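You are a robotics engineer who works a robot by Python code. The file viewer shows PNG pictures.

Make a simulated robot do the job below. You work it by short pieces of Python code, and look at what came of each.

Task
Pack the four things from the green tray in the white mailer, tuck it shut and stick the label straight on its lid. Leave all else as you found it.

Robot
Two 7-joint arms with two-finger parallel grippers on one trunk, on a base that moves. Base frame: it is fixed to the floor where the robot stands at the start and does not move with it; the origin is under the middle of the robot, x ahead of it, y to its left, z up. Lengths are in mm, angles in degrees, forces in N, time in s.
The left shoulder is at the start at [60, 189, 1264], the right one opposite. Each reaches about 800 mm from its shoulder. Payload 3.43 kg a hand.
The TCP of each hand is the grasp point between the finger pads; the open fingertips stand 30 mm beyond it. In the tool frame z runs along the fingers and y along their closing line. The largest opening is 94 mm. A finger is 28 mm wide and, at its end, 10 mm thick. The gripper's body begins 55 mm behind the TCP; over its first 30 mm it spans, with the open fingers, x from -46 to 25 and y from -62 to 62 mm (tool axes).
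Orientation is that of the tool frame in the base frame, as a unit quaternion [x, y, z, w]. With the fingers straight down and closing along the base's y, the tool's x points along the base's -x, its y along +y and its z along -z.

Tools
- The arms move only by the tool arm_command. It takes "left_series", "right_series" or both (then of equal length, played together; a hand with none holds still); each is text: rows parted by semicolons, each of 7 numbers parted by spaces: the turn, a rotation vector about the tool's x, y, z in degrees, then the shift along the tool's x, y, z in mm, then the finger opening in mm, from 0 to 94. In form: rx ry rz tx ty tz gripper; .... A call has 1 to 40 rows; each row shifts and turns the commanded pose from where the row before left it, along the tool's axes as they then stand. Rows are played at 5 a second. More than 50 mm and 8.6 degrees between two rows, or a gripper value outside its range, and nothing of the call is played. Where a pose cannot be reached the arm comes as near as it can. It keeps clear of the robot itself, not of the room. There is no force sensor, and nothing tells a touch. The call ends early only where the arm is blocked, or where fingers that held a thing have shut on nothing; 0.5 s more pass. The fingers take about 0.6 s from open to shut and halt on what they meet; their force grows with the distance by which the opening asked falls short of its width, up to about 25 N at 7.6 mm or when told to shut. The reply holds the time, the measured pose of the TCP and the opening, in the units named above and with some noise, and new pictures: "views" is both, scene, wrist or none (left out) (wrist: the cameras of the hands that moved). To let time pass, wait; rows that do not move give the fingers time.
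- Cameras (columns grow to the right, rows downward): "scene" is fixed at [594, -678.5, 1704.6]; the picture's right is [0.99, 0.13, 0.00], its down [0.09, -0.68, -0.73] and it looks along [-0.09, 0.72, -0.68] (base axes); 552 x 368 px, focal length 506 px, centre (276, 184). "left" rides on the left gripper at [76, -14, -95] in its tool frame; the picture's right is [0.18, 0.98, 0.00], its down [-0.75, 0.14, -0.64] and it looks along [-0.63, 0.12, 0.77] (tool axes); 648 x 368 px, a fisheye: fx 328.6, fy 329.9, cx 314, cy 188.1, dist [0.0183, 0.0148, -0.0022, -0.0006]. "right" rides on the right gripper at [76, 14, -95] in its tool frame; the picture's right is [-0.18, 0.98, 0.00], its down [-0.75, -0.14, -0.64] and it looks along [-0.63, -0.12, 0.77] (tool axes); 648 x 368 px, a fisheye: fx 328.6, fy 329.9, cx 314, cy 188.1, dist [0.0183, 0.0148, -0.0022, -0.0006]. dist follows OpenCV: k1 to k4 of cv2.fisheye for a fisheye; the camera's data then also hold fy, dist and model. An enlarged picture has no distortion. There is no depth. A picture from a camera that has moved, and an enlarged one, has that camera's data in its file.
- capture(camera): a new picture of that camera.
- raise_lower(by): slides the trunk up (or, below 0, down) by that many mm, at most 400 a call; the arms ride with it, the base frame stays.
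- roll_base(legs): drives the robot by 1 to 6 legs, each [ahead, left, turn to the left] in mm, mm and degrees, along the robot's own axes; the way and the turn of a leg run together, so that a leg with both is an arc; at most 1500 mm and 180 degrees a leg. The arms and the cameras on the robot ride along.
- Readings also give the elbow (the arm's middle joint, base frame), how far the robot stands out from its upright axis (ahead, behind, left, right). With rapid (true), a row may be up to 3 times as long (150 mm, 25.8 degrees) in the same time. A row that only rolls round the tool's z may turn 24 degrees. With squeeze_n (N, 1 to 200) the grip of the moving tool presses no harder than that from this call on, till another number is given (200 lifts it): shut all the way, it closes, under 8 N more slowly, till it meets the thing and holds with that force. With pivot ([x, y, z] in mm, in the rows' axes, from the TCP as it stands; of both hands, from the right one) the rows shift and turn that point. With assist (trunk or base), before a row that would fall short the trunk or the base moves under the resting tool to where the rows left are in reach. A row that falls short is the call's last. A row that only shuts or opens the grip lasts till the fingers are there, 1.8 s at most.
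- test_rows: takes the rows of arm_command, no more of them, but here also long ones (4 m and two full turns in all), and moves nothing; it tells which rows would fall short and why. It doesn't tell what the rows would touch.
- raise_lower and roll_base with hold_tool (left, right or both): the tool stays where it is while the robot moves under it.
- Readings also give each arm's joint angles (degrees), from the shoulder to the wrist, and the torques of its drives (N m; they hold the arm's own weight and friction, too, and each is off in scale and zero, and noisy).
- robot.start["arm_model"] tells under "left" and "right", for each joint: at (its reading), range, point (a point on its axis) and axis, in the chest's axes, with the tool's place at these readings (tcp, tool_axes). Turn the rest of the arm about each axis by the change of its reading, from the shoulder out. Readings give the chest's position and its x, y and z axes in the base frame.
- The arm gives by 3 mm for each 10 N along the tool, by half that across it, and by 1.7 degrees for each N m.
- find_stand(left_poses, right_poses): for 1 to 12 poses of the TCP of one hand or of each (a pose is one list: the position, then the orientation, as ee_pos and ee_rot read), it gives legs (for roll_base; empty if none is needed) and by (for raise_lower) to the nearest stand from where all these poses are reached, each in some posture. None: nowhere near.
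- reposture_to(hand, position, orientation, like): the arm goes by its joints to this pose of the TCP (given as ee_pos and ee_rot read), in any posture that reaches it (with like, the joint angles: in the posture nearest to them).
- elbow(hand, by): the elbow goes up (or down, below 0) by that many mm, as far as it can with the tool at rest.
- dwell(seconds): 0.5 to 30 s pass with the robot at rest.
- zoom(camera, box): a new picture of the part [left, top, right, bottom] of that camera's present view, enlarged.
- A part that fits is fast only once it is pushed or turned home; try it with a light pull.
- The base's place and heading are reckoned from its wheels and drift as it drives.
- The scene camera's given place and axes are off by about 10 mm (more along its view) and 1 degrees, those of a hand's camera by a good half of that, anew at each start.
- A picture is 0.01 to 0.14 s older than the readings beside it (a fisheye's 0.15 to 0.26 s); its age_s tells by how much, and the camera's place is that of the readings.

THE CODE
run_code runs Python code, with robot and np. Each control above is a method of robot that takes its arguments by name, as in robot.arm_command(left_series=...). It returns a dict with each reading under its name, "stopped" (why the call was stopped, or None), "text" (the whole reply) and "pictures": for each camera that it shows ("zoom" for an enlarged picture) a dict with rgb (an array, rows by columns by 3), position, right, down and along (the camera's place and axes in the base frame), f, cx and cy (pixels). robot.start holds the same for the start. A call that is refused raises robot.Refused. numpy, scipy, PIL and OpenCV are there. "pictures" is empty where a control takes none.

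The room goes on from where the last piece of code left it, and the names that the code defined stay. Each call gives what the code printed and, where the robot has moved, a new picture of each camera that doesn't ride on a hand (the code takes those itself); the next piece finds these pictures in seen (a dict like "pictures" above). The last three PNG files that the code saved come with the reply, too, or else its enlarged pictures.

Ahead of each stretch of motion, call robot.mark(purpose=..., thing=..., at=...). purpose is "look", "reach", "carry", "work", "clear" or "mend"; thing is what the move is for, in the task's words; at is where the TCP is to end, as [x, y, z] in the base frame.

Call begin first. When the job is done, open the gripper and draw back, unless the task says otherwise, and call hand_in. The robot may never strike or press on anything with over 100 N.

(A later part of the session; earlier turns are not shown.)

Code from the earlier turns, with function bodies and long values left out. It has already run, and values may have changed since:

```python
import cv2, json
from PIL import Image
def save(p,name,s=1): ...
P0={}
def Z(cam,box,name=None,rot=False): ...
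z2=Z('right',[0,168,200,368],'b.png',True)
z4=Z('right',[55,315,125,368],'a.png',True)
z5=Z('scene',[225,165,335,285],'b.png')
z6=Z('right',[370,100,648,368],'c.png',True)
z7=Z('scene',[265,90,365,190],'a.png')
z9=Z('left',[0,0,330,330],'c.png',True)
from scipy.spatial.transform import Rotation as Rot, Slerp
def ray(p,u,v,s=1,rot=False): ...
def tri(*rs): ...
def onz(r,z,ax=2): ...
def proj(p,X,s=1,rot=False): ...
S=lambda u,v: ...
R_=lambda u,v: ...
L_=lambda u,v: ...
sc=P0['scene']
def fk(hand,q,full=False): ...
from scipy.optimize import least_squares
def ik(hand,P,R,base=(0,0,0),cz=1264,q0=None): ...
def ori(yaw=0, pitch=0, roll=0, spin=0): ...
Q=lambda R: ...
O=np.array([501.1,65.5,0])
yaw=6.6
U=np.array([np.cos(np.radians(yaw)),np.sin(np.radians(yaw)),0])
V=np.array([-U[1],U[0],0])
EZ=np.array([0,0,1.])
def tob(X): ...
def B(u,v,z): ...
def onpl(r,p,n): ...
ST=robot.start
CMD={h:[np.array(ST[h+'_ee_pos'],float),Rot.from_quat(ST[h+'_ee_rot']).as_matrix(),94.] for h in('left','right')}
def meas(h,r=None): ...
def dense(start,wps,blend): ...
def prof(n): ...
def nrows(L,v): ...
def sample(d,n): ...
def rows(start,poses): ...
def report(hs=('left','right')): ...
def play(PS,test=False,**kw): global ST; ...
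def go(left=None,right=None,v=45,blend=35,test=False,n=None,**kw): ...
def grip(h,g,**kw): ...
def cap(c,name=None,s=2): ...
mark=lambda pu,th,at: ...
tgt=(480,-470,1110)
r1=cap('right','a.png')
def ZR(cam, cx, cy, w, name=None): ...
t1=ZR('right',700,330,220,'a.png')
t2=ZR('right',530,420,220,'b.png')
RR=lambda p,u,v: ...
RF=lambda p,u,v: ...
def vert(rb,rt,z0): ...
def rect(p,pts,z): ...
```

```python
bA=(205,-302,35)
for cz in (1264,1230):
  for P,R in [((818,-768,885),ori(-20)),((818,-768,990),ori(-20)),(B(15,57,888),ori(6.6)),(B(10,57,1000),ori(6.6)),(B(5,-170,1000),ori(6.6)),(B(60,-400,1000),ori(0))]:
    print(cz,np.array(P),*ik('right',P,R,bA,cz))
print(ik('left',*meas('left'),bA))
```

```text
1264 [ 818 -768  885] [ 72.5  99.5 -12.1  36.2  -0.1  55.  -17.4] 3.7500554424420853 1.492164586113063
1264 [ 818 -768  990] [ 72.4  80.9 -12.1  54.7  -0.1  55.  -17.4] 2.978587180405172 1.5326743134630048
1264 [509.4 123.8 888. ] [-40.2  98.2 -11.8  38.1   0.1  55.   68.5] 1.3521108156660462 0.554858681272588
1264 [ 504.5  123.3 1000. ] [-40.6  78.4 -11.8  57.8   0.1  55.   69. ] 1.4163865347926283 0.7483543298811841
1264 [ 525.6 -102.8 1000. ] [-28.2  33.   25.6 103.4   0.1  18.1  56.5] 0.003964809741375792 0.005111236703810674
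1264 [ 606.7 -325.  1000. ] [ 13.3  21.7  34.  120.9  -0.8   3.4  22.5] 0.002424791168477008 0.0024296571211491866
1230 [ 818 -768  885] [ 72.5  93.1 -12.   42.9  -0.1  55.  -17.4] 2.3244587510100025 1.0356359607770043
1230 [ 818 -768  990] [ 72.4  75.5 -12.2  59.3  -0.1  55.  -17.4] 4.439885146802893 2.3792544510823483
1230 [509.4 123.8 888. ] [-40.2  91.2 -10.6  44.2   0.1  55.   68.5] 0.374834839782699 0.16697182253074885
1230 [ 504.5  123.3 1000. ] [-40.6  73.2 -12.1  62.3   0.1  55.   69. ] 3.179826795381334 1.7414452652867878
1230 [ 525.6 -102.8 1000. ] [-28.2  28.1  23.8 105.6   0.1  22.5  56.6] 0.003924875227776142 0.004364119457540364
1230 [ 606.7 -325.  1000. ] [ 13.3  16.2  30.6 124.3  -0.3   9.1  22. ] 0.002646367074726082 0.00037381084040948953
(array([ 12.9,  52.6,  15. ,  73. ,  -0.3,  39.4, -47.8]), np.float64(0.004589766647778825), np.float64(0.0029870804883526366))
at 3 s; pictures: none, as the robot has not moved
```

```python
def leg_to(x,y,h):
    x0,y0,h0=ST['robot x, y, heading'];d=Rot.from_euler('z',-h0,degrees=True).as_matrix()[:2,:2]@[x-x0,y-y0];t=np.radians(h-h0)
    M=np.eye(2) if abs(t)<1e-4 else np.array([[np.sin(t),np.cos(t)-1],[1-np.cos(t),np.sin(t)]])/t
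    a=np.linalg.solve(M,d);return [float(a[0]),float(a[1]),float(h-h0)]
def resync():
    for h in CMD: CMD[h][:2]=meas(h)
lg=leg_to(222,-308,40);print(lg)
mark('reach','things in the green tray',(890,-355,1110))
ST=robot.roll_base(legs=[lg],hold_tool='left');print(ST['text']);resync()
r2=cap('right','a.png');l2=cap('left','b.png')
```

```text
[108.9436123843406, -370.33153249382104, 39.9]
time: 11.6
left_ee_pos: [472.2, 248.6, 998.9]
left_ee_rot: [-0.001, 1.0, -0.002, -0.001]
left_opening: 94.1
left_joint angles: [8.9, 53.3, 14.6, 71.2, 0.0, 41.0, -48.8]
left_joint torques: [0.74, -17.13, -10.07, -4.54, -0.03, 0.05, -0.02]
left_elbow: [339.3, 92.7, 1386.4]
right_ee_pos: [891.4, -360.1, 1113.1]
right_ee_rot: [-0.128, 0.983, 0.016, 0.128]
right_opening: 94.3
right_joint angles: [35.1, 34.7, 13.1, 86.3, 5.0, 31.2, -13.9]
right_joint torques: [0.04, -20.38, -12.62, -4.02, 0.09, -0.13, 0.07]
right_elbow: [623.1, -394.9, 1474.5]
trunk travel left (down, up): [-836.0, 154.0]
robot x, y, heading: [224.7, -308.3, 39.8]
stands out: [598.0, 255.0, 323.0, 533.0]
chest position: [225.4, -305.2, 1263.6]
chest axes: [[0.7662, 0.6426, -0.002], [-0.6426, 0.7662, 0.0005], [0.0019, 0.001, 1.0]]
at 12 s; pictures: scene, a.png, b.png
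```

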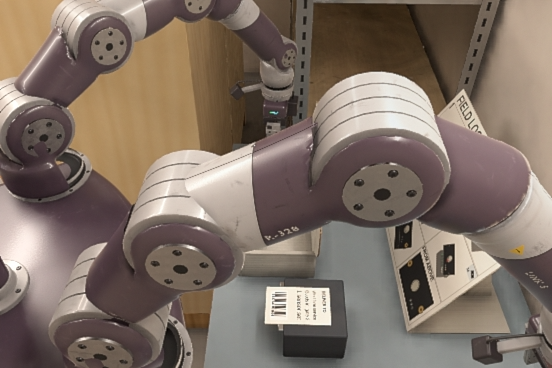

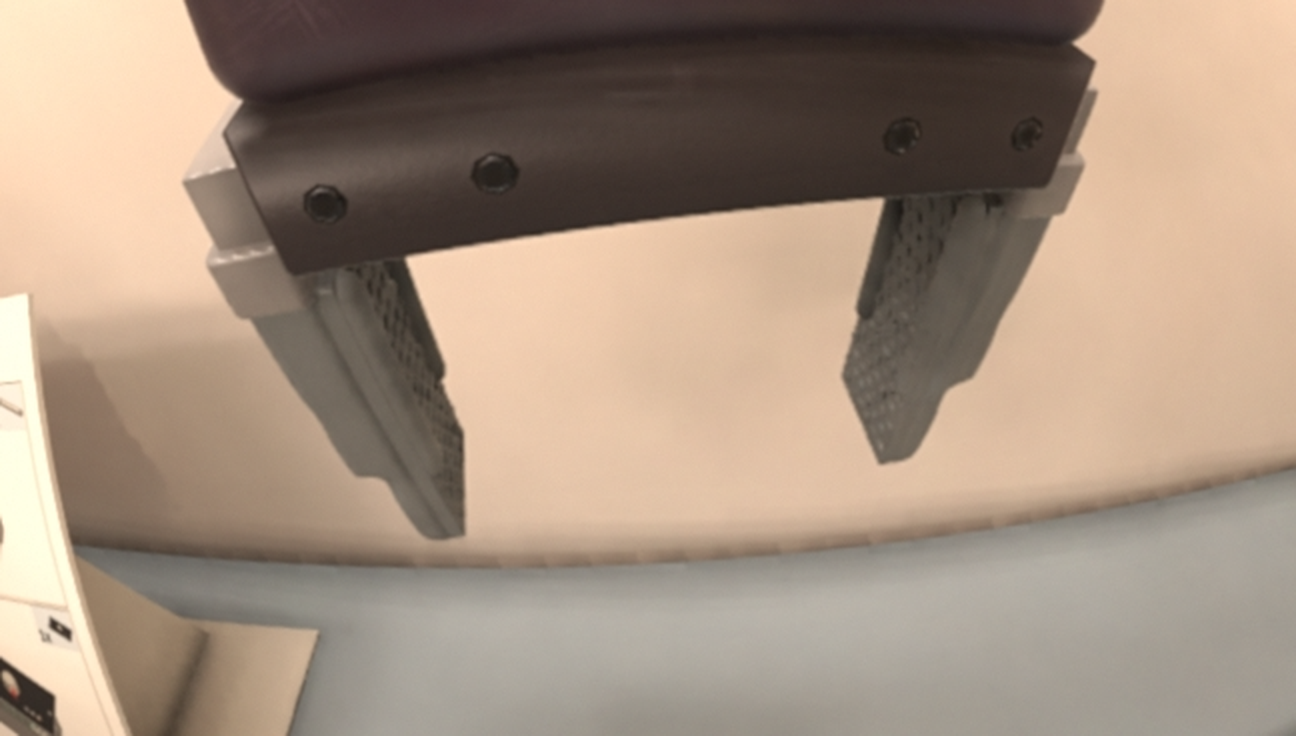

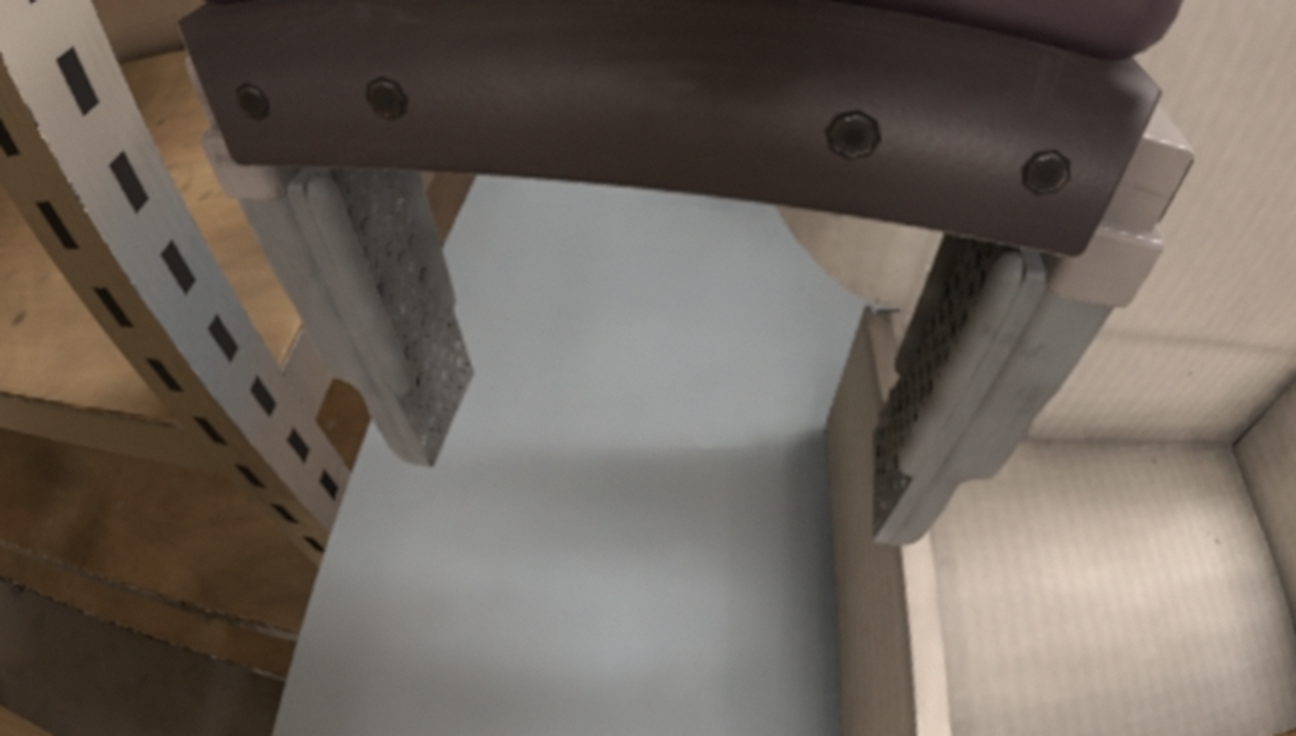

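```python
z9b=Z('left',[0,0,330,330],'c.png',True)
mark('reach','wax tin from the green tray',(790,-498,955))
go(right=[((790,-498,955),ori(0),66)],left=[((410,292,1025),ori(0))])
r3=cap('right','a.png');l3=cap('left','b.png')
```

```text
left pos [ 409.7  290.  1025.7] err [-0.3 -2.   0.7] rot err [-0.2  0.1  0.1] open 94.1 q [17.8, 49.5, 14.4, 73.2, 0.0, 43.0, -57.7]
right pos [ 791.  -497.2  954.1] err [ 1.   0.8 -0.9] rot err [ 0.2 -0.   0. ] open 64.7 q [52.2, 46.0, 23.0, 89.2, 0.4, 21.7, -12.6]
t 14.7 stopped None chest [225.2, -305.6, 1263.6] base [224.6, -308.3, 39.8]
at 15 s; pictures: scene, c.png, a.png, b.png
```

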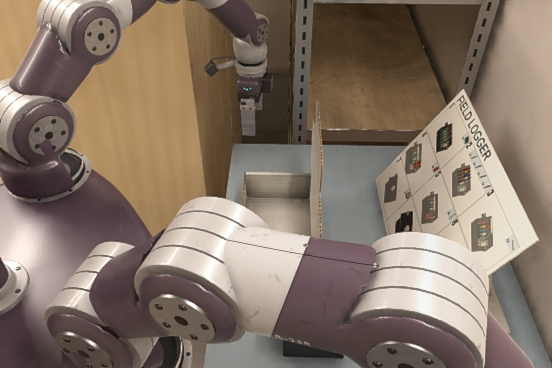

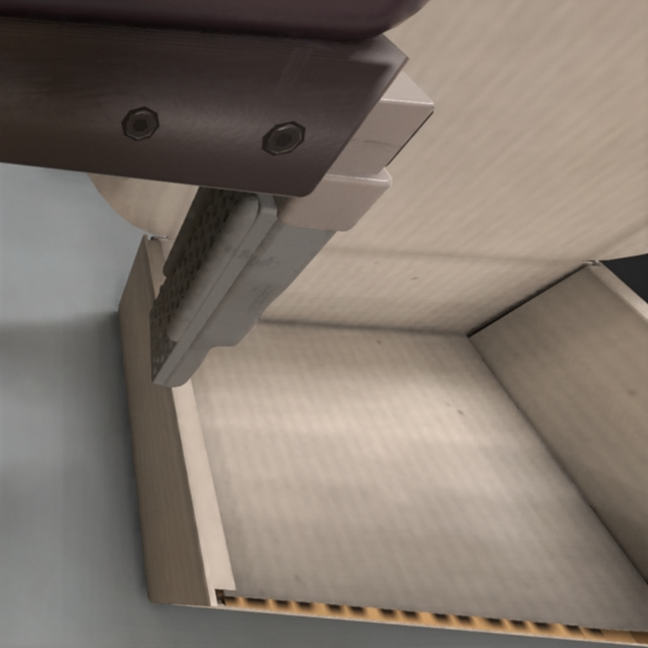

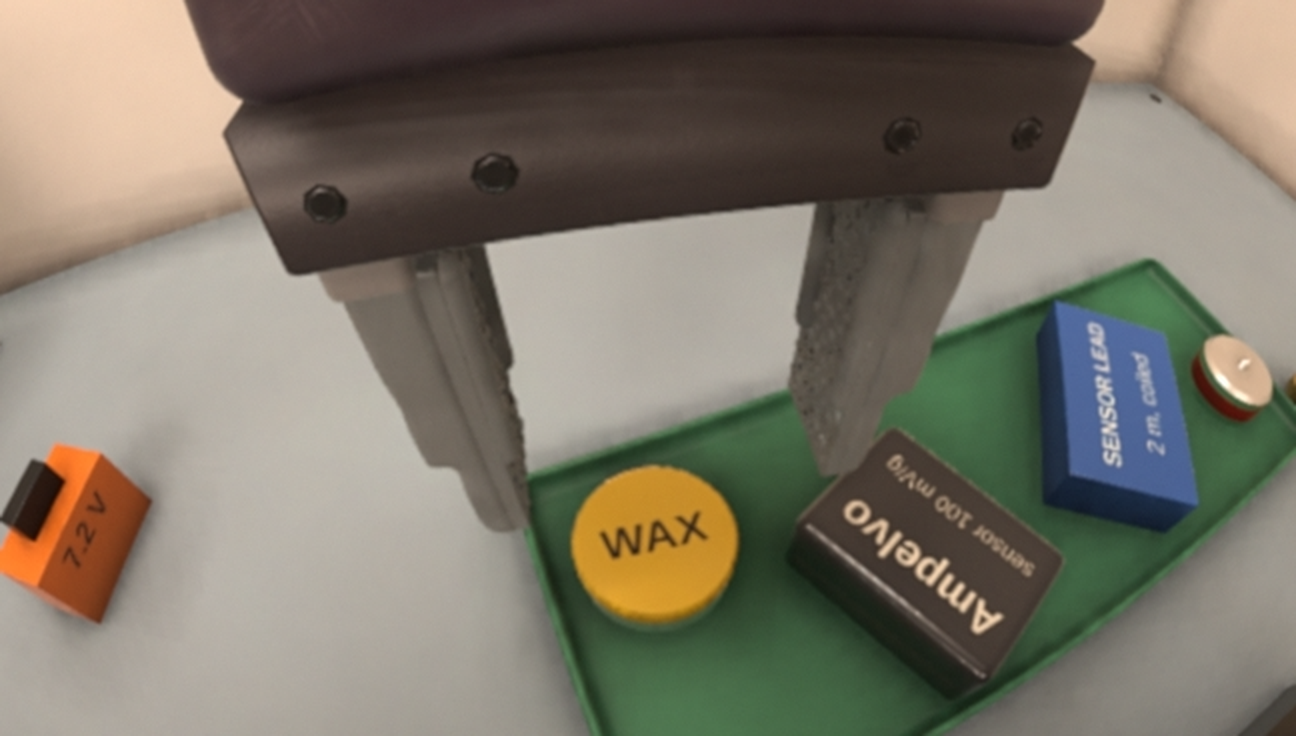

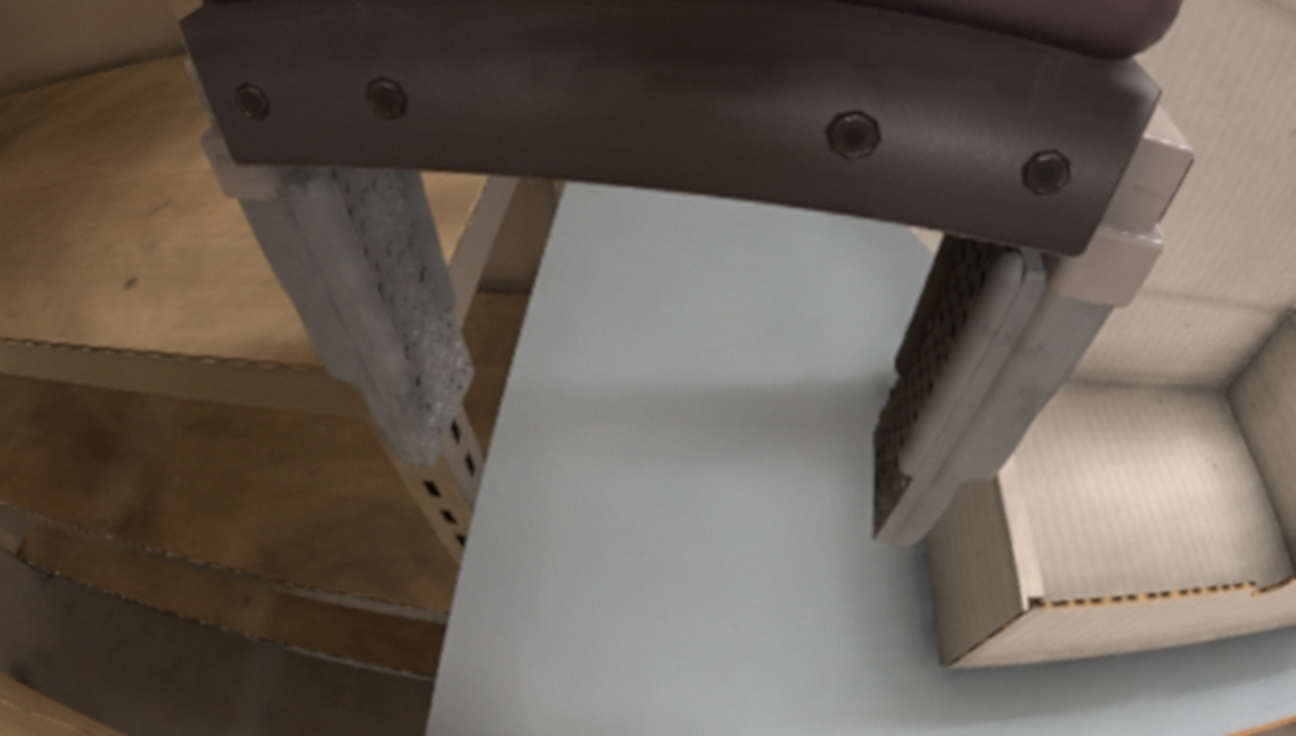

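```python
t3=ZR('right',660,480,380,'a.png')
t4=ZR('right',1030,490,500,'b.png')
def overlay(p,pts,name,rot=True,s=1,lines=None):
    im=p['rgb']
    if s!=1: im=cv2.resize(im,None,fx=s,fy=s,interpolation=cv2.INTER_CUBIC)
    im=np.ascontiguousarray(im[::-1,::-1] if rot else im).copy()
    if pts is not None:
        for u,v in proj(p,np.array(pts),s,rot): cv2.circle(im,(int(round(u)),int(round(v))),2,(255,0,0),-1)
    for L in lines or []:
        L=np.array(L);L=np.concatenate([np.linspace(a,b,12) for a,b in zip(L,L[1:])])
        L=L[(L-p['position'])@p['along']>5]
        if len(L): cv2.polylines(im,[np.round(proj(p,L,s,rot)).astype(np.int32)],False,(0,255,255),1,cv2.LINE_AA)
    Image.fromarray(im).save(name)
p,R=meas('right');g=ST['right_opening']/2
overlay(t3,[p+R@[x,y,30] for x in(-14,14) for y in(-g-10,-g,g,g+10)],'a.png',s=2)
l3z=ZR('left',1100,480,400,'c.png')
```

```text
at 15 s; pictures: b.png, a.png, c.png
```

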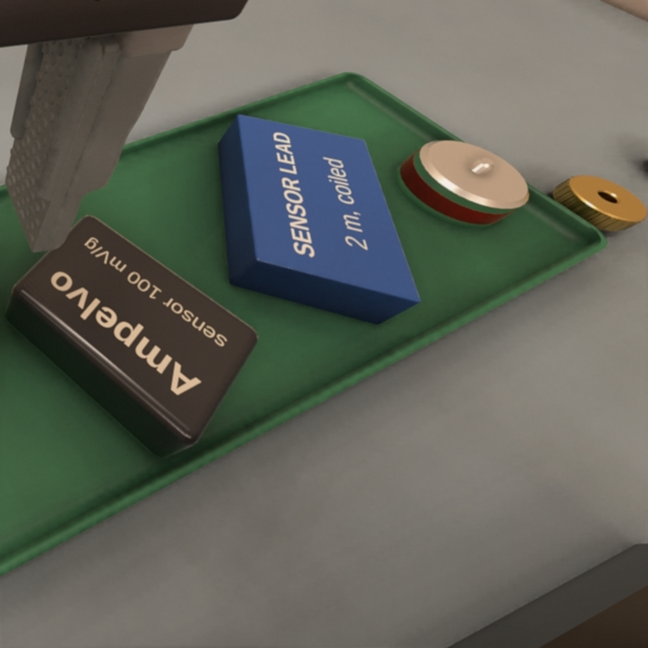

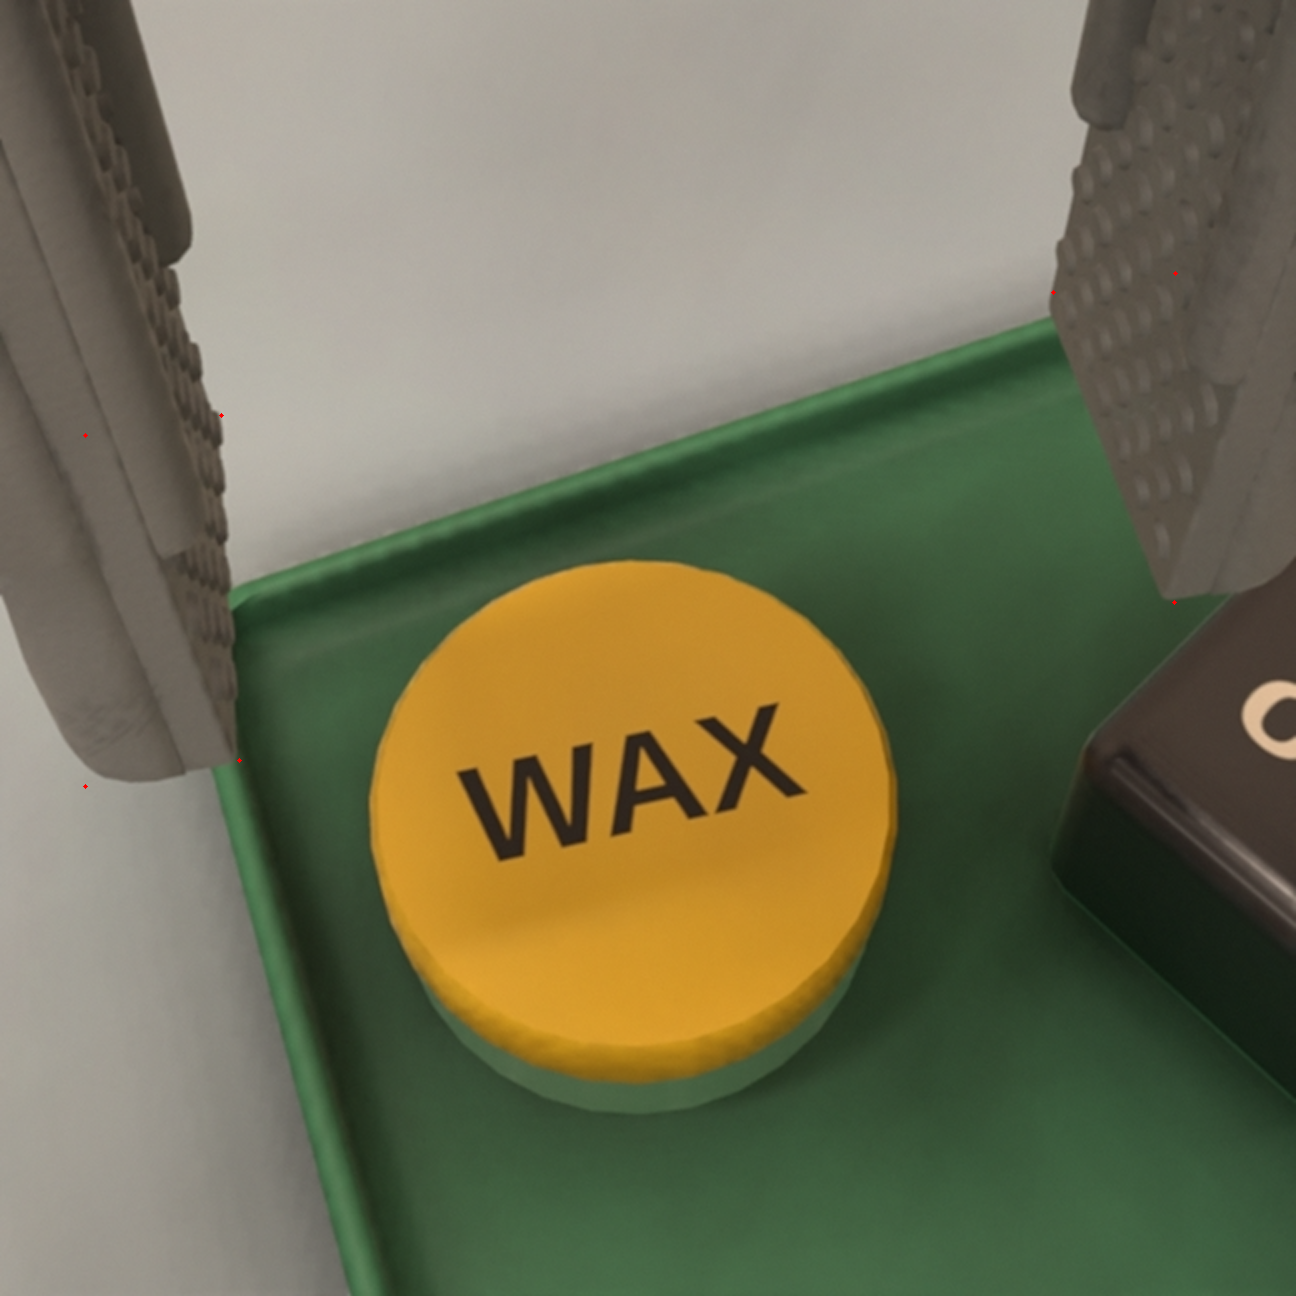

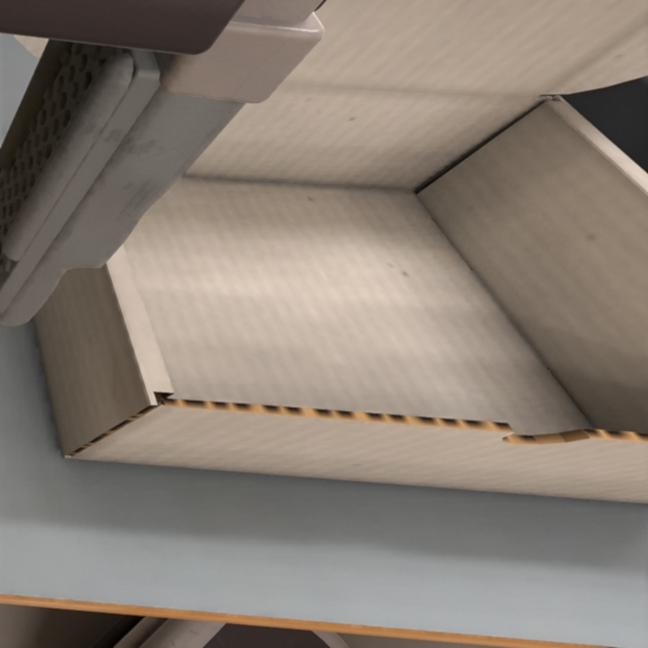

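```python
print('wax X top',tri(ray(t3,779,704,2,True),RR(t2,189,277)),'A',tri(ray(t3,645,733,2,True),RR(t2,143,298)))
print('stud',tri(RR(t4,488,165),RR(t1,390,213)))
for a,b in [((239,115),(77,248)),((365,139),(248,232)),((419,300),(281,378)),((257,262),(90,396)),((231,284),(97,456)),((380,323),(283,437)),((352,72),(277,156))]: print('blue',tri(RR(t4,*a),RR(t1,*b)))
for a,b in [((88,213),(373,146)),((260,331),(585,188))]: print('black',tri(RR(t4,*a),RR(t2,*b)))
print('box floor spots',tri(RR(l3z,405,274),RR(z9b,461,412)),tri(RR(l3z,311,199),RR(z9b,379,342)),'FLB',tri(RR(l3z,64,458),RR(z9b,150,601)),'FLT',tri(RR(l3z,151,405),RR(z9b,211,605)))
```

```text
wax X top (array([ 795.3, -506.2,  881.2]), array([0.7, 0.7])) A (array([ 795.2, -493.4,  880.7]), array([1.1, 1.1]))
stud (array([ 800.6, -750.9,  887.8]), array([1., 1.]))
blue (array([ 848.1, -663.6,  887.2]), array([0.4, 0.4]))
blue (array([ 825. , -713. ,  885.1]), array([0.2, 0.2]))
blue (array([ 753.5, -672.5,  884.5]), array([0.1, 0.1]))
blue (array([ 776.9, -623.7,  886.9]), array([0.4, 0.4]))
blue (array([ 777.9, -624.8,  865.6]), array([0.2, 0.2]))
blue (array([ 752.8, -672.2,  864.8]), array([0.2, 0.2]))
blue (array([ 881.5, -766. ,  870.8]), array([0.7, 0.7]))
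black (array([ 806.4, -568.1,  890.8]), array([0.2, 0.2]))
black (array([ 752.7, -606.3,  888.9]), array([0.1, 0.1]))
box floor spots (array([524.4,  -1.9, 863.6]), array([1.1, 1.1])) (array([565.3,  27.5, 864. ]), array([0.9, 0.9])) FLB (array([405.7, 176.7, 861.5]), array([0.8, 0.8])) FLT (array([405.2, 177.1, 936. ]), array([1., 1.]))
at 15 s; pictures: none, as the robot has not moved
```

```python
lf=ZR('left',670,440,600);lfp=meas('left');
p,R=lfp;g=ST['left_opening']/2
overlay(lf,[p+R@[x,y,30] for x in(-14,14) for y in(-g,g)],'a.png',s=2)
sz=Z('scene',[205,90,325,200],'b.png');overlay(sz,[p+R@[x,y,30] for x in(-14,14) for y in(-g-10,g)],'b.png',False,2)
overlay(l3z,None,'c.png',s=2)
for i in range(6):
    r=robot.capture(camera='left');print(r.keys() if i==0 else '',r['pictures']['left']['position'],r['pictures']['left']['along']*1000)
```

```text
dict_keys(['stopped', 'text', 'taken', 'pictures']) [ 333.7  277.7 1120. ] [ 627.8  115.8 -769.7]
 [ 333.7  277.7 1120. ] [ 627.8  115.8 -769.7]
 [ 333.7  277.7 1120. ] [ 627.8  115.8 -769.7]
 [ 333.7  277.7 1120. ] [ 627.8  115.8 -769.7]
 [ 333.7  277.7 1120. ] [ 627.8  115.8 -769.7]
 [ 333.7  277.7 1120. ] [ 627.8  115.8 -769.7]
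at 15 s; pictures: a.png, b.png, c.png
```

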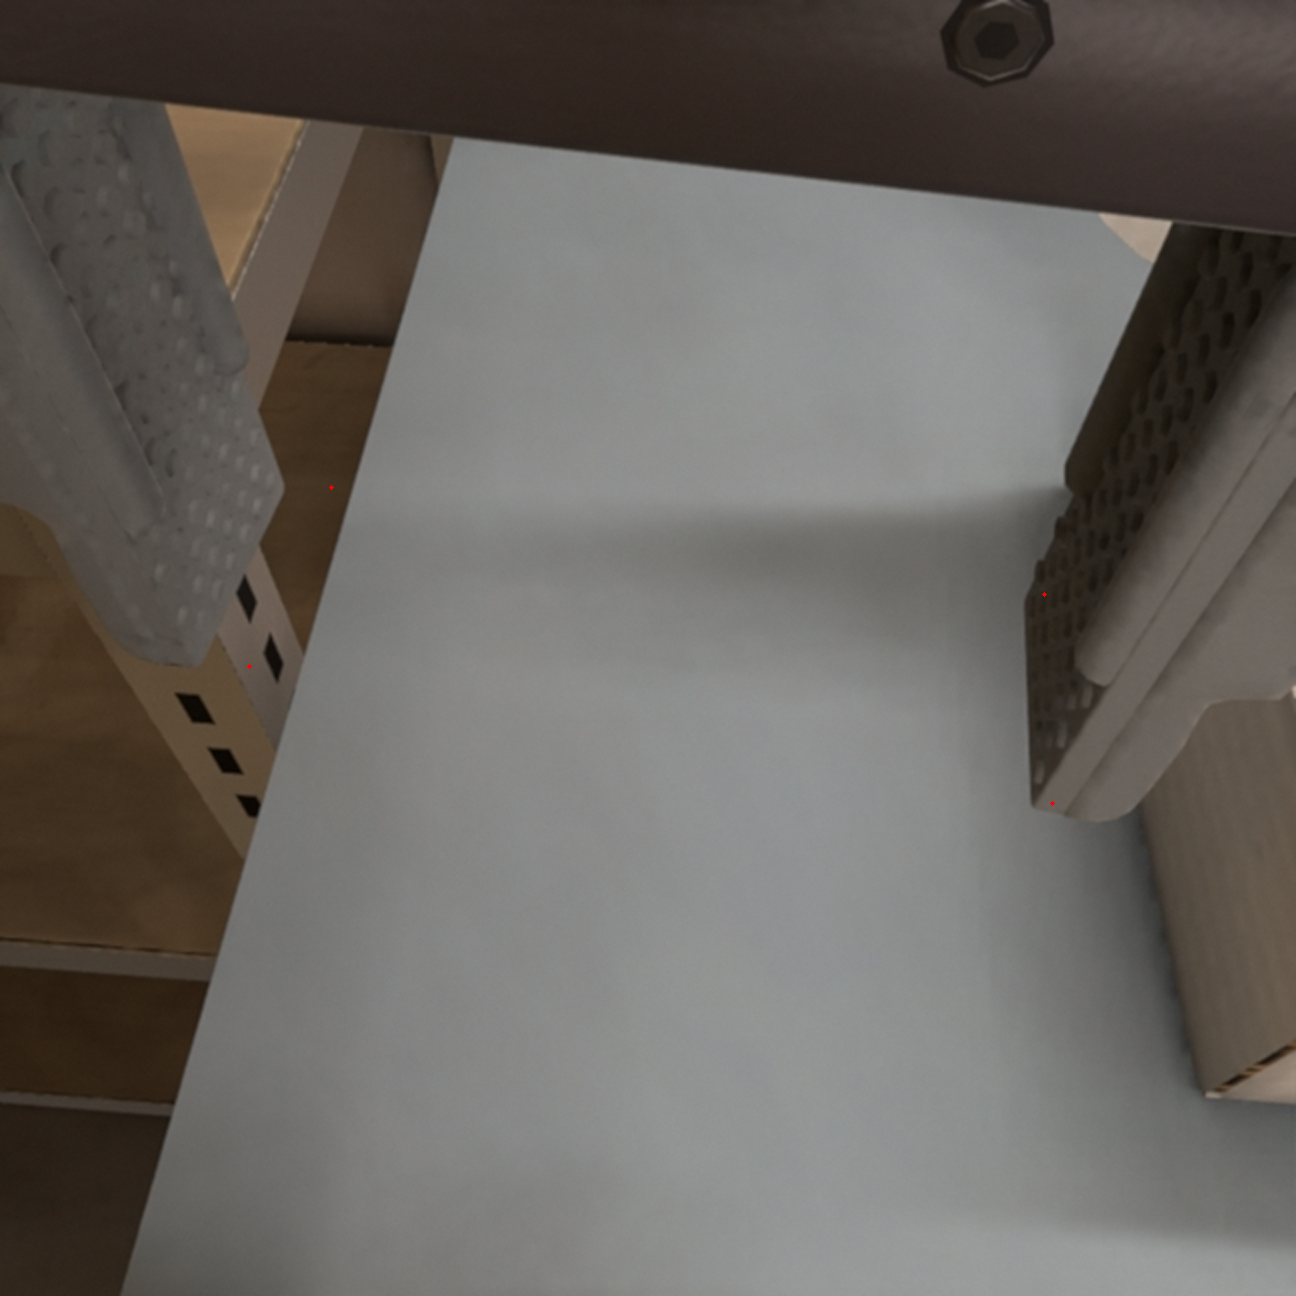

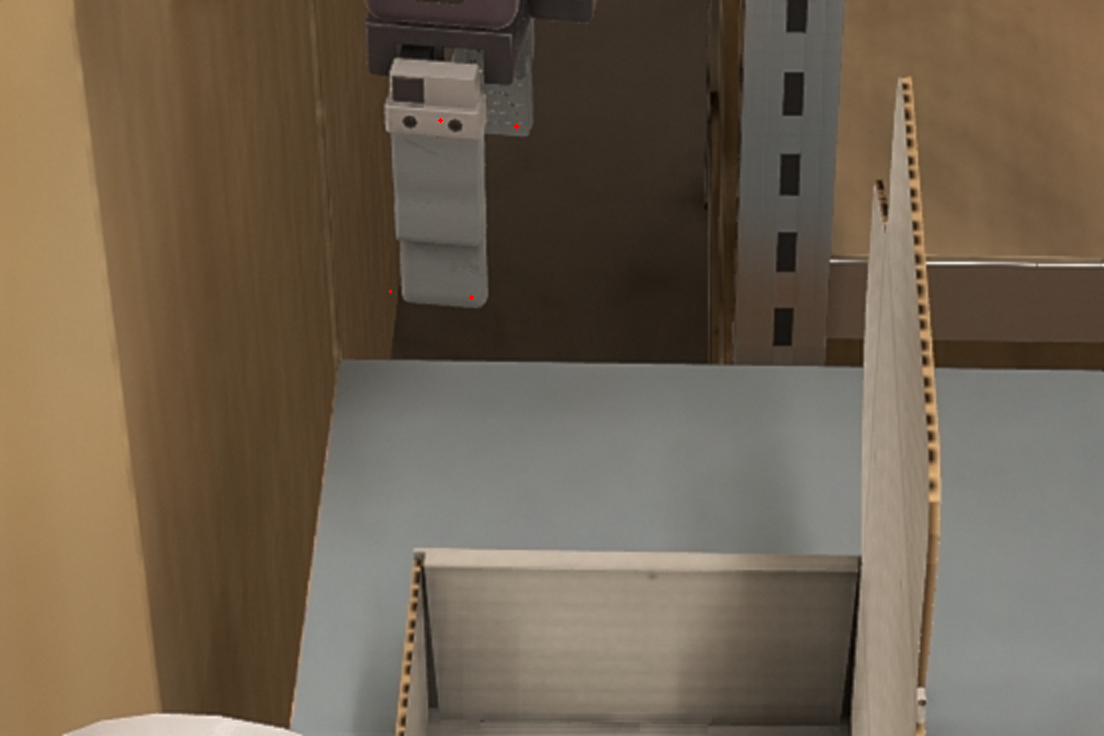

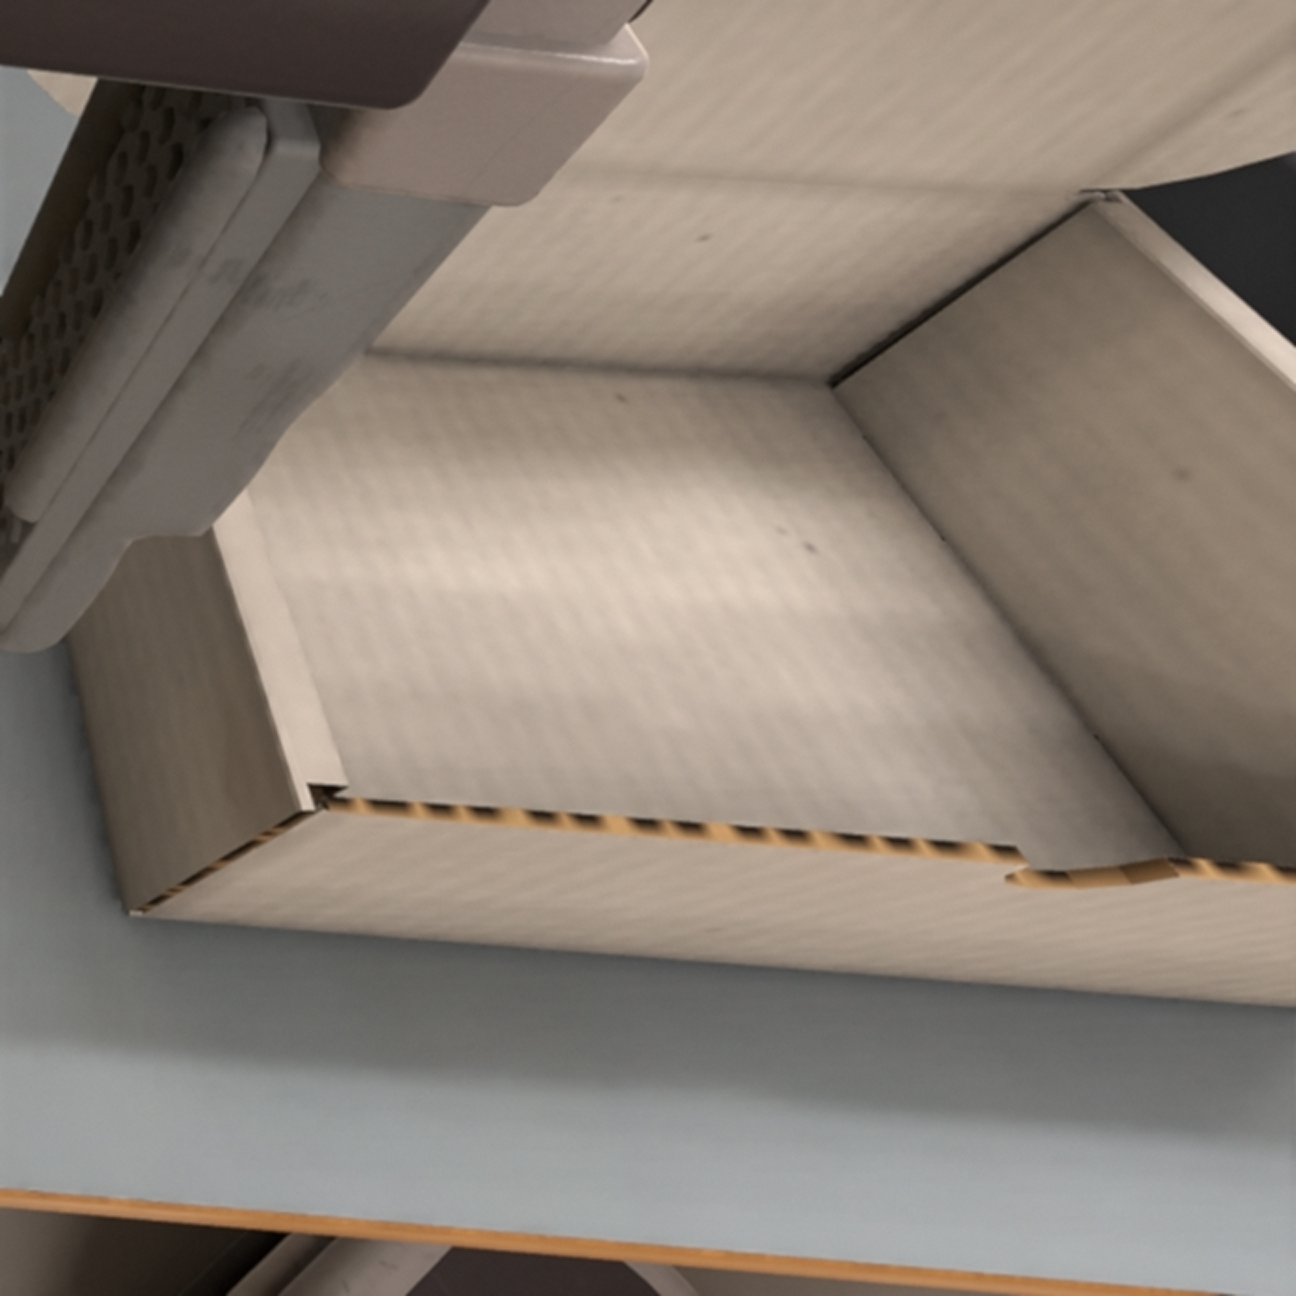

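```python
from scipy.sparse import lil_matrix
def camR(p):
    M=np.c_[p['right'],p['down'],p['along']];u,_,vt=np.linalg.svd(M);return u@vt
HE={}
for h in('left','right'):
    p,R=meas(h,robot.start);HE[h]=(R.T@(P0[h]['position']-p),R.T@camR(P0[h]))
print(HE['left'][0],HE['right'][0])
SH={};OBS=[];TOBS=[];SOBS=[];CONS=[]
def key(p): return tuple(np.round(p['position'],1))
def reg(cam,stand,*ps):
    for p in ps: SH[key(p)]=(cam,stand,np.array(p['position'],float),camR(p))
def ob(name,p,u,v,s=1,sig=1.5):
    cam=SH[key(p)][0];o,d=ray(p,u,v,s,cam!='scene');e=(key(p),camR(p).T@d,sig/p['f']*(d@p['along'] if p.get('model')!='fisheye' else 1))
    if isinstance(name,str): OBS.append((name,)+e)
    elif len(name)==3: TOBS.append((np.array(name,float),)+e)
    else: SOBS.append(((key(name[0]),np.array(name[1],float)),)+e)
reg('scene',0,sc);reg('left',0,z9);reg('right',0,z6,r1);reg('left',1,z9b,l3);reg('right',1,r3,r2)
for a in [('FLT',z5,334,43,2),('FLT',sz,414,549,2),('FLT',z6,100,492),('FLT',z9,208,609),('FLT',z9b,211,605),('FLT',l3z,302,810,2),
 ('FLB',z6,247,555),('FLB',z9,147,604),('FLB',z9b,150,601),('FLB',l3z,126,914,2),
 ('FRT',z5,284,541,2),('FRT',z6,616,384,1,3),('FRB',z5,295,682,2),('FRB',z6,634,459),
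 ('BLT',z6,243,310,1,3),('BLT',z9,142,237),('BLT',z9b,144,236),('BRT',z5,772,548,2,3),('BRT',z9,597,260),('BRT',z9b,599,261),('BRT',l3z,1120,194,2),
 ('iBLB',z5,735,205,2,3),('iBLB',z6,329,386),('iBRB',z9,467,335),('iBRB',z9b,468,335),('iBRB',l3z,831,384,2),
 ('sp1',z9,460,413),('sp1',z9b,461,412),('sp1',l3z,811,547,2),('sp2',z9,377,342),('sp2',z9b,379,342),('sp2',l3z,622,399,2),('sp2',z5,717,524,2),
 ('sp3',z9,412,279),('sp3',z9b,414,278),('sp3',l3z,704,237,2),('notchL',z6,364,435),('notchL',l3z,1018,848,2),
 ('waxX',t3,779,704,2),('waxX',t2,189,277,1,3),
 ('stud',t4,488,165,1,3),('stud',t1,390,213,1,3),('stud',z4,389,287,1,3),
 ('b1',t4,239,115),('b1',t1,77,248),('b2',t4,365,139),('b2',t1,248,232),('b2',z4,255,279),('b3',t4,419,300),('b3',t1,281,378),('b3',z4,297,356),('b4',t4,257,262),('b4',t1,90,396),
 ('b4b',t4,231,284),('b4b',t1,97,456),('b3b',t4,380,323),('b3b',t1,283,437),('k1',t4,88,213,1,3),('k1',t2,373,146,1,3),('k2',t4,260,331,1,3),('k2',t2,585,188,1,3),
 ('case1',t1,558,388),('case1',z2,410,211),('case2',t2,494,466),('case2',z4,219,386,1,3),('plate',r1,737,710,2),('plate',z2,328,408),
 ((14,47.05,30),lf,200,665,2,3),((-14,47.05,30),lf,286,482,2,4),((14,-47.05,30),lf,1031,808,2,3),((-14,-47.05,30),lf,1023,597,2,4),
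 ((14,32.35,30),t3,238,763,2,4),((14,-32.35,30),t3,1168,601,2,4),((-14,-32.35,30),t3,1047,300,2,6),
 ((z9,(-14,-56,30)),z7,297,511,2,3),((z9,(14,-56,30)),z7,207,504,2,3),((l3,(-14,-56,30)),sz,488,308,2,3),((l3,(14,-56,30)),sz,403,302,2,3),((l3,(-14,47,30)),sz,531,136,2,3)]: ob(*a)
CONS+=[lambda X:[(X[a][2]-X[b][2]-d)/s for a,b,d,s in [('FLB','FRB',0,.5),('FLT','FRT',0,.5),('FLT','BLT',0,.5),('FLT','BRT',0,.5),('sp1','FLB',3,.7),('sp2','sp1',0,.3),('iBLB','sp1',0,.5),('iBRB','sp1',0,.5),('b1','b2',0,.3),('b2','b3',0,.3),('b3','b4',0,.3),('b4b','b3b',0,.3),('b3b','FLB',3,1.5),('plate','FLB',0,1),('k1','k2',0,.5)]],
 lambda X:np.concatenate([(X[a]-X[b])[:2]/s for a,b,s in[('FLT','FLB',1),('FRT','FRB',1),('b3','b3b',.4),('b4','b4b',.4)]])]
rv=lambda v:cv2.Rodrigues(np.radians(v))[0]
CAL={}
def BA(verbose=True):
    names=sorted({o[0] for o in OBS});ks=[k for k in SH if SH[k][0]!='scene'];ns=max(s[1] for s in SH.values())
    X0=[tri(*[(SH[o[1]][2],SH[o[1]][3]@o[2]) for o in OBS if o[0]==n])[0] for n in names]
    sg=np.r_[[8,8,15,1,1,1],[4,4,6,.6,.6,.6]*2,[6,6,.6]*ns,[.6,.6,.6,.12,.12,.12]*len(ks)];m=len(sg)
    def unpack(x):
        C={c:x[6*i:6*i+6] for i,c in enumerate(('scene','left','right'))};D=np.r_[np.zeros(3),x[18:18+3*ns]].reshape(-1,3)
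        N=dict(zip(ks,x[18+3*ns:m].reshape(-1,6)));X=dict(zip(names,x[m:].reshape(-1,3)));T={};T0={}
        for k,(c,s,p,R) in SH.items():
            if c!='scene':
                Rd=rv([0,0,D[s,2]]);p=Rd@(p+N[k][:3]-[150,-150,0])+[150+D[s,0],-150+D[s,1],0];R=Rd@rv(N[k][3:])@R
            T0[k]=(p,R);T[k]=(p+R@C[c][:3],R@rv(C[c][3:]))
        return C,D,X,T,T0
    def e(v,d,s): return (v/np.linalg.norm(v)-d)/s
    def f(x):
        C,D,X,T,T0=unpack(x);r=[e(T[k][1].T@(X[n]-T[k][0]),d,s) for n,k,d,s in OBS]
        for q,k,d,s in TOBS:
            c=SH[k][0];r.append(e(rv(C[c][3:]).T@(HE[c][1].T@(q-HE[c][0])-C[c][:3]),d,s))
        for (k2,q),k,d,s in SOBS:
            c=SH[k2][0];W=T0[k2][0]+T0[k2][1]@HE[c][1].T@(q-HE[c][0]);r.append(e(T[k][1].T@(W-T[k][0]),d,s))
        return np.concatenate(r+[x[:m]/sg]+[np.array(c(X)) for c in CONS])
    s=least_squares(f,np.r_[np.zeros(m),np.ravel(X0)],loss='soft_l1',f_scale=2,x_scale='jac',max_nfev=30)
    C,D,X,T,T0=unpack(s.x);sd=np.sqrt(np.diag(np.linalg.pinv(s.jac.T@s.jac)));CAL.update(C=C,D=D,X=X,T=T)
    with np.printoptions(precision=2): print(C,D,'sd',sd[:18+3*ns])
    if verbose:
        for n,d in zip(names,sd[m:].reshape(-1,3)): print(n,X[n],d)
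    for i,o in enumerate(OBS+TOBS+SOBS):
        r=np.linalg.norm(s.fun[3*i:3*i+3])
        if r>2.5: print('outlier',i,o[0],o[1],round(r,1))
BA()
```

```text
[ 75.9 -13.8 -95.6] [ 76.1  15.1 -94.8]
{'scene': array([ 1.41,  1.87,  1.55,  0.3 , -0.21, -0.67]), 'left': array([-1.33, -2.  ,  5.14, -0.1 , -0.49, -0.08]), 'right': array([-0.37, -0.58, -3.67, -0.08,  0.02,  0.29])} [[0.   0.   0.  ]
 [2.77 0.02 0.23]] sd [6.56 6.39 6.11 0.32 0.34 0.34 0.94 0.98 1.02 0.35 0.32 0.22 0.65 0.6  1.17 0.17 0.18 0.15 0.9  1.17 0.12]
BLT [563.1 193.9 932.7] [1.6 1.1 1.2]
BRT [590.4 -42.8 932.8] [1.7 2.3 1.2]
FLB [409.4 175.6 858.2] [1.1 1.  1.3]
FLT [408.6 176.4 932.7] [0.9 0.9 1.1]
FRB [436.7 -61.1 858.3] [1.4 1.1 1.4]
FRT [436.5 -61.4 932.7] [1.4 1.2 1.2]
b1 [ 856.1 -668.2  882. ] [2.9 1.9 1.7]
b2 [ 829.4 -716.5  881.9] [2.8 2.  1.7]
b3 [ 755.9 -674.4  881.9] [2.3 1.7 1.6]
b3b [ 755.8 -674.4  861.3] [2.3 1.7 1.6]
b4 [ 782.1 -626.6  882. ] [2.3 1.5 1.6]
b4b [ 782.1 -626.7  861.3] [2.3 1.5 1.7]
case1 [ 660.9 -689.   922.4] [2.9 2.6 2.5]
case2 [ 639.9 -517.6  924.7] [1.8 1.2 1.8]
iBLB [561.  185.6 860.8] [2.1 2.1 1.5]
iBRB [586.  -35.2 860.8] [1.9 2.3 1.5]
k1 [ 812.9 -569.5  885.9] [2.8 1.8 2.1]
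k2 [ 755.7 -607.4  885.9] [2.4 1.8 2.1]
notchL [423.7  68.8 931.7] [1.1 1.1 1.3]
plate [ 501.7 -516.8  858.2] [1.7 1.9 1.5]
sp1 [528.   -3.8 860.8] [1.6 1.8 1.4]
sp2 [569.3  25.4 860.8] [1.6 1.6 1.4]
sp3 [575.7  40.8 916. ] [9.  9.5 8.3]
stud [ 805.  -755.4  884.3] [3.3 2.9 2.2]
waxX [ 799.8 -504.7  878.2] [2.2 1.3 2.4]
at 15 s; pictures: none, as the robot has not moved
```

```python
STAND=1
def w2o(X,st=None):
    D=CAL['D'][STAND if st is None else st];return rv([0,0,-D[2]])@(np.array(X,float)-[150+D[0],-150+D[1],0])+[150,-150,0]
def fix(p,c):
    if p.get('fixed'): return p
    C=CAL['C'][c];R=camR(p);pos=p['position']+R@C[:3];R=R@rv(C[3:])
    if c=='scene': pos=w2o(pos);R=rv([0,0,-CAL['D'][STAND][2]])@R
    return dict(p,position=pos,right=R[:,0],down=R[:,1],along=R[:,2],fixed=True)
def circ(X):
    X=np.array(X)[:,:2];s=np.linalg.lstsq(np.c_[2*X,np.ones(len(X))],(X**2).sum(1),rcond=None)[0];return s[:2],2*np.sqrt(s[2]+s[:2]@s[:2])
f3=fix(t3,'right')
print(circ([onz(RF(f3,*a),878) for a in [(635,560),(373,800),(893,800),(640,1045),(450,632),(830,645)]]))
print('rim',[onz(RF(f3,*a),868) for a in [(240,780),(385,1290),(600,520),(250,620)]],'black',onz(RF(f3,1052,870),862),onz(RF(f3,1085,745),886),onz(RF(f3,1230,598),886))
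def setbox(o,yw):
    global O,U,V,yaw
    O=np.array([o[0],o[1],0.]);yaw=yw;U=np.array([np.cos(np.radians(yaw)),np.sin(np.radians(yaw)),0]);V=np.array([-U[1],U[0],0])
X={k:w2o(v) for k,v in CAL['X'].items()};d=X['FLT']-X['FRT']+X['BLT']-X['BRT']
setbox((X['FLT']+X['FRT']+X['BLT']+X['BRT'])/4,np.degrees(np.arctan2(-d[0],d[1])));print(O,yaw,[tob(X[k]) for k in('FLT','FRT','BLT','BRT','iBLB','iBRB','notchL')])
```

```text
(array([ 790.3, -492.5]), np.float64(46.85896395883295))
rim [array([ 802.4, -456. ,  868. ]), array([ 755.1, -465.4,  868. ]), array([ 824.6, -494.8,  868. ]), array([ 819.7, -457.9,  868. ])] black [ 781.2 -531.6  862. ] [ 782.6 -531.7  886. ] [ 794.1 -549.4  886. ]
[497.8  65.1   0. ] 6.407879821442208 [array([-77.8, 119.6, 932.7]), array([ -77.5, -119.7,  932.7]), array([ 77.8, 119.2, 932.7]), array([  77.5, -119.1,  932.8]), array([ 74.7, 111.2, 860.8]), array([  74. , -111. ,  860.8]), array([-75.1,  11. , 931.7])]
at 15 s; pictures: none, as the robot has not moved
```

```python
W=np.array([790.3,-492.5,899.5])
mark('reach','wax tin from the green tray',W)
go(right=[(W+[0,0,22],ori(25),56),(W,ori(25),56)],v=35,blend=15)
grip('right',0,squeeze_n=15)
t5=ZR('right',660,430,420,'a.png')
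```

```text
right pos [ 790.6 -491.4  902.7] err [0.3 1.1 3.2] rot err [ 0.4 -0.4  0.1] open 56.2 q [51.5, 54.2, 24.5, 83.6, 1.8, 17.5, -38.3]
t 16.6 stopped None chest [224.4, -305.6, 1263.4] base [224.6, -308.3, 39.8]
right pos [ 789.3 -489.5  901.8] err [-1.   3.   2.3] rot err [ 0.4 -0.3 -0. ] open 46.6 q [51.5, 54.0, 24.6, 83.9, 2.0, 17.3, -38.4]
t 17.6 stopped None chest [224.1, -305.9, 1263.9] base [224.6, -308.3, 39.8]
at 18 s; pictures: scene, a.png
```

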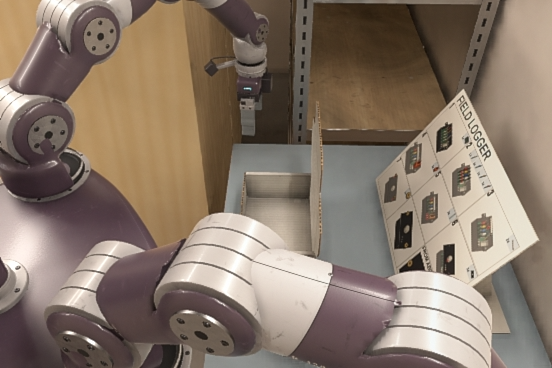

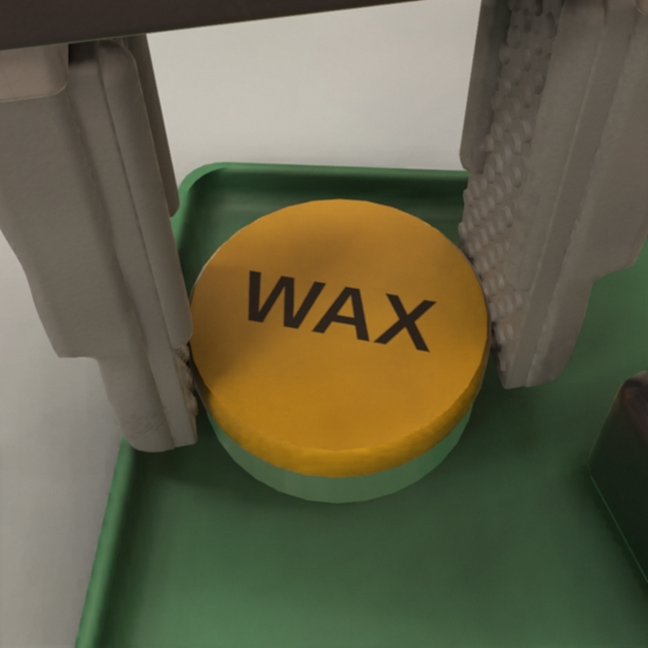

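```python
f5=fix(t5,'right')
for z in (878,882,886): print(z,circ([onz(RR(f5,*a),z) for a in [(340,199),(191,320),(487,320),(340,450),(235,233),(446,237)]]),circ([onz(RF(f3,*a),z) for a in [(635,560),(373,800),(893,800),(640,1045),(450,632),(830,645)]]))
print(tri(RR(f5,589,470),RF(f3,1052,868)))
print(tri(RR(f5,437,301),RF(f3,779,704)))
print(ST['right_joint torques'])
```

```text
878 (array([ 790.1, -489.6]), np.float64(46.15810588816057)) (array([ 790.3, -492.5]), np.float64(46.85896395883295))
882 (array([ 787.5, -490.3]), np.float64(44.61077152824539)) (array([ 788.5, -492.2]), np.float64(45.77893915317983))
886 (array([ 784.9, -491. ]), np.float64(43.06343716825743)) (array([ 786.7, -492. ]), np.float64(44.698914347563424))
(array([ 781.9, -532. ,  860.5]), array([0.1, 0.1]))
(array([ 790.4, -505.3,  886.6]), array([1., 1.]))
[1.46, -17.02, -7.93, -1.58, -0.22, -0.18, 0.02]
at 18 s; pictures: none, as the robot has not moved
```

```python
mark('carry','wax tin',B(22,-62,903))
go(right=[((789,-490,950),ori(25))],v=35)
t6=ZR('right',660,430,420,'a.png');r6=cap('right','b.png')
```

```text
right pos [ 787.6 -488.8  949.2] err [-1.4  1.2 -0.8] rot err [-0.1 -0.2 -0. ] open 46.6 q [51.1, 45.7, 24.2, 89.4, 0.3, 20.4, -36.4]
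t 18.5 stopped None chest [226.1, -305.4, 1263.9] base [224.6, -308.3, 39.8]
at 19 s; pictures: scene, a.png, b.png
```

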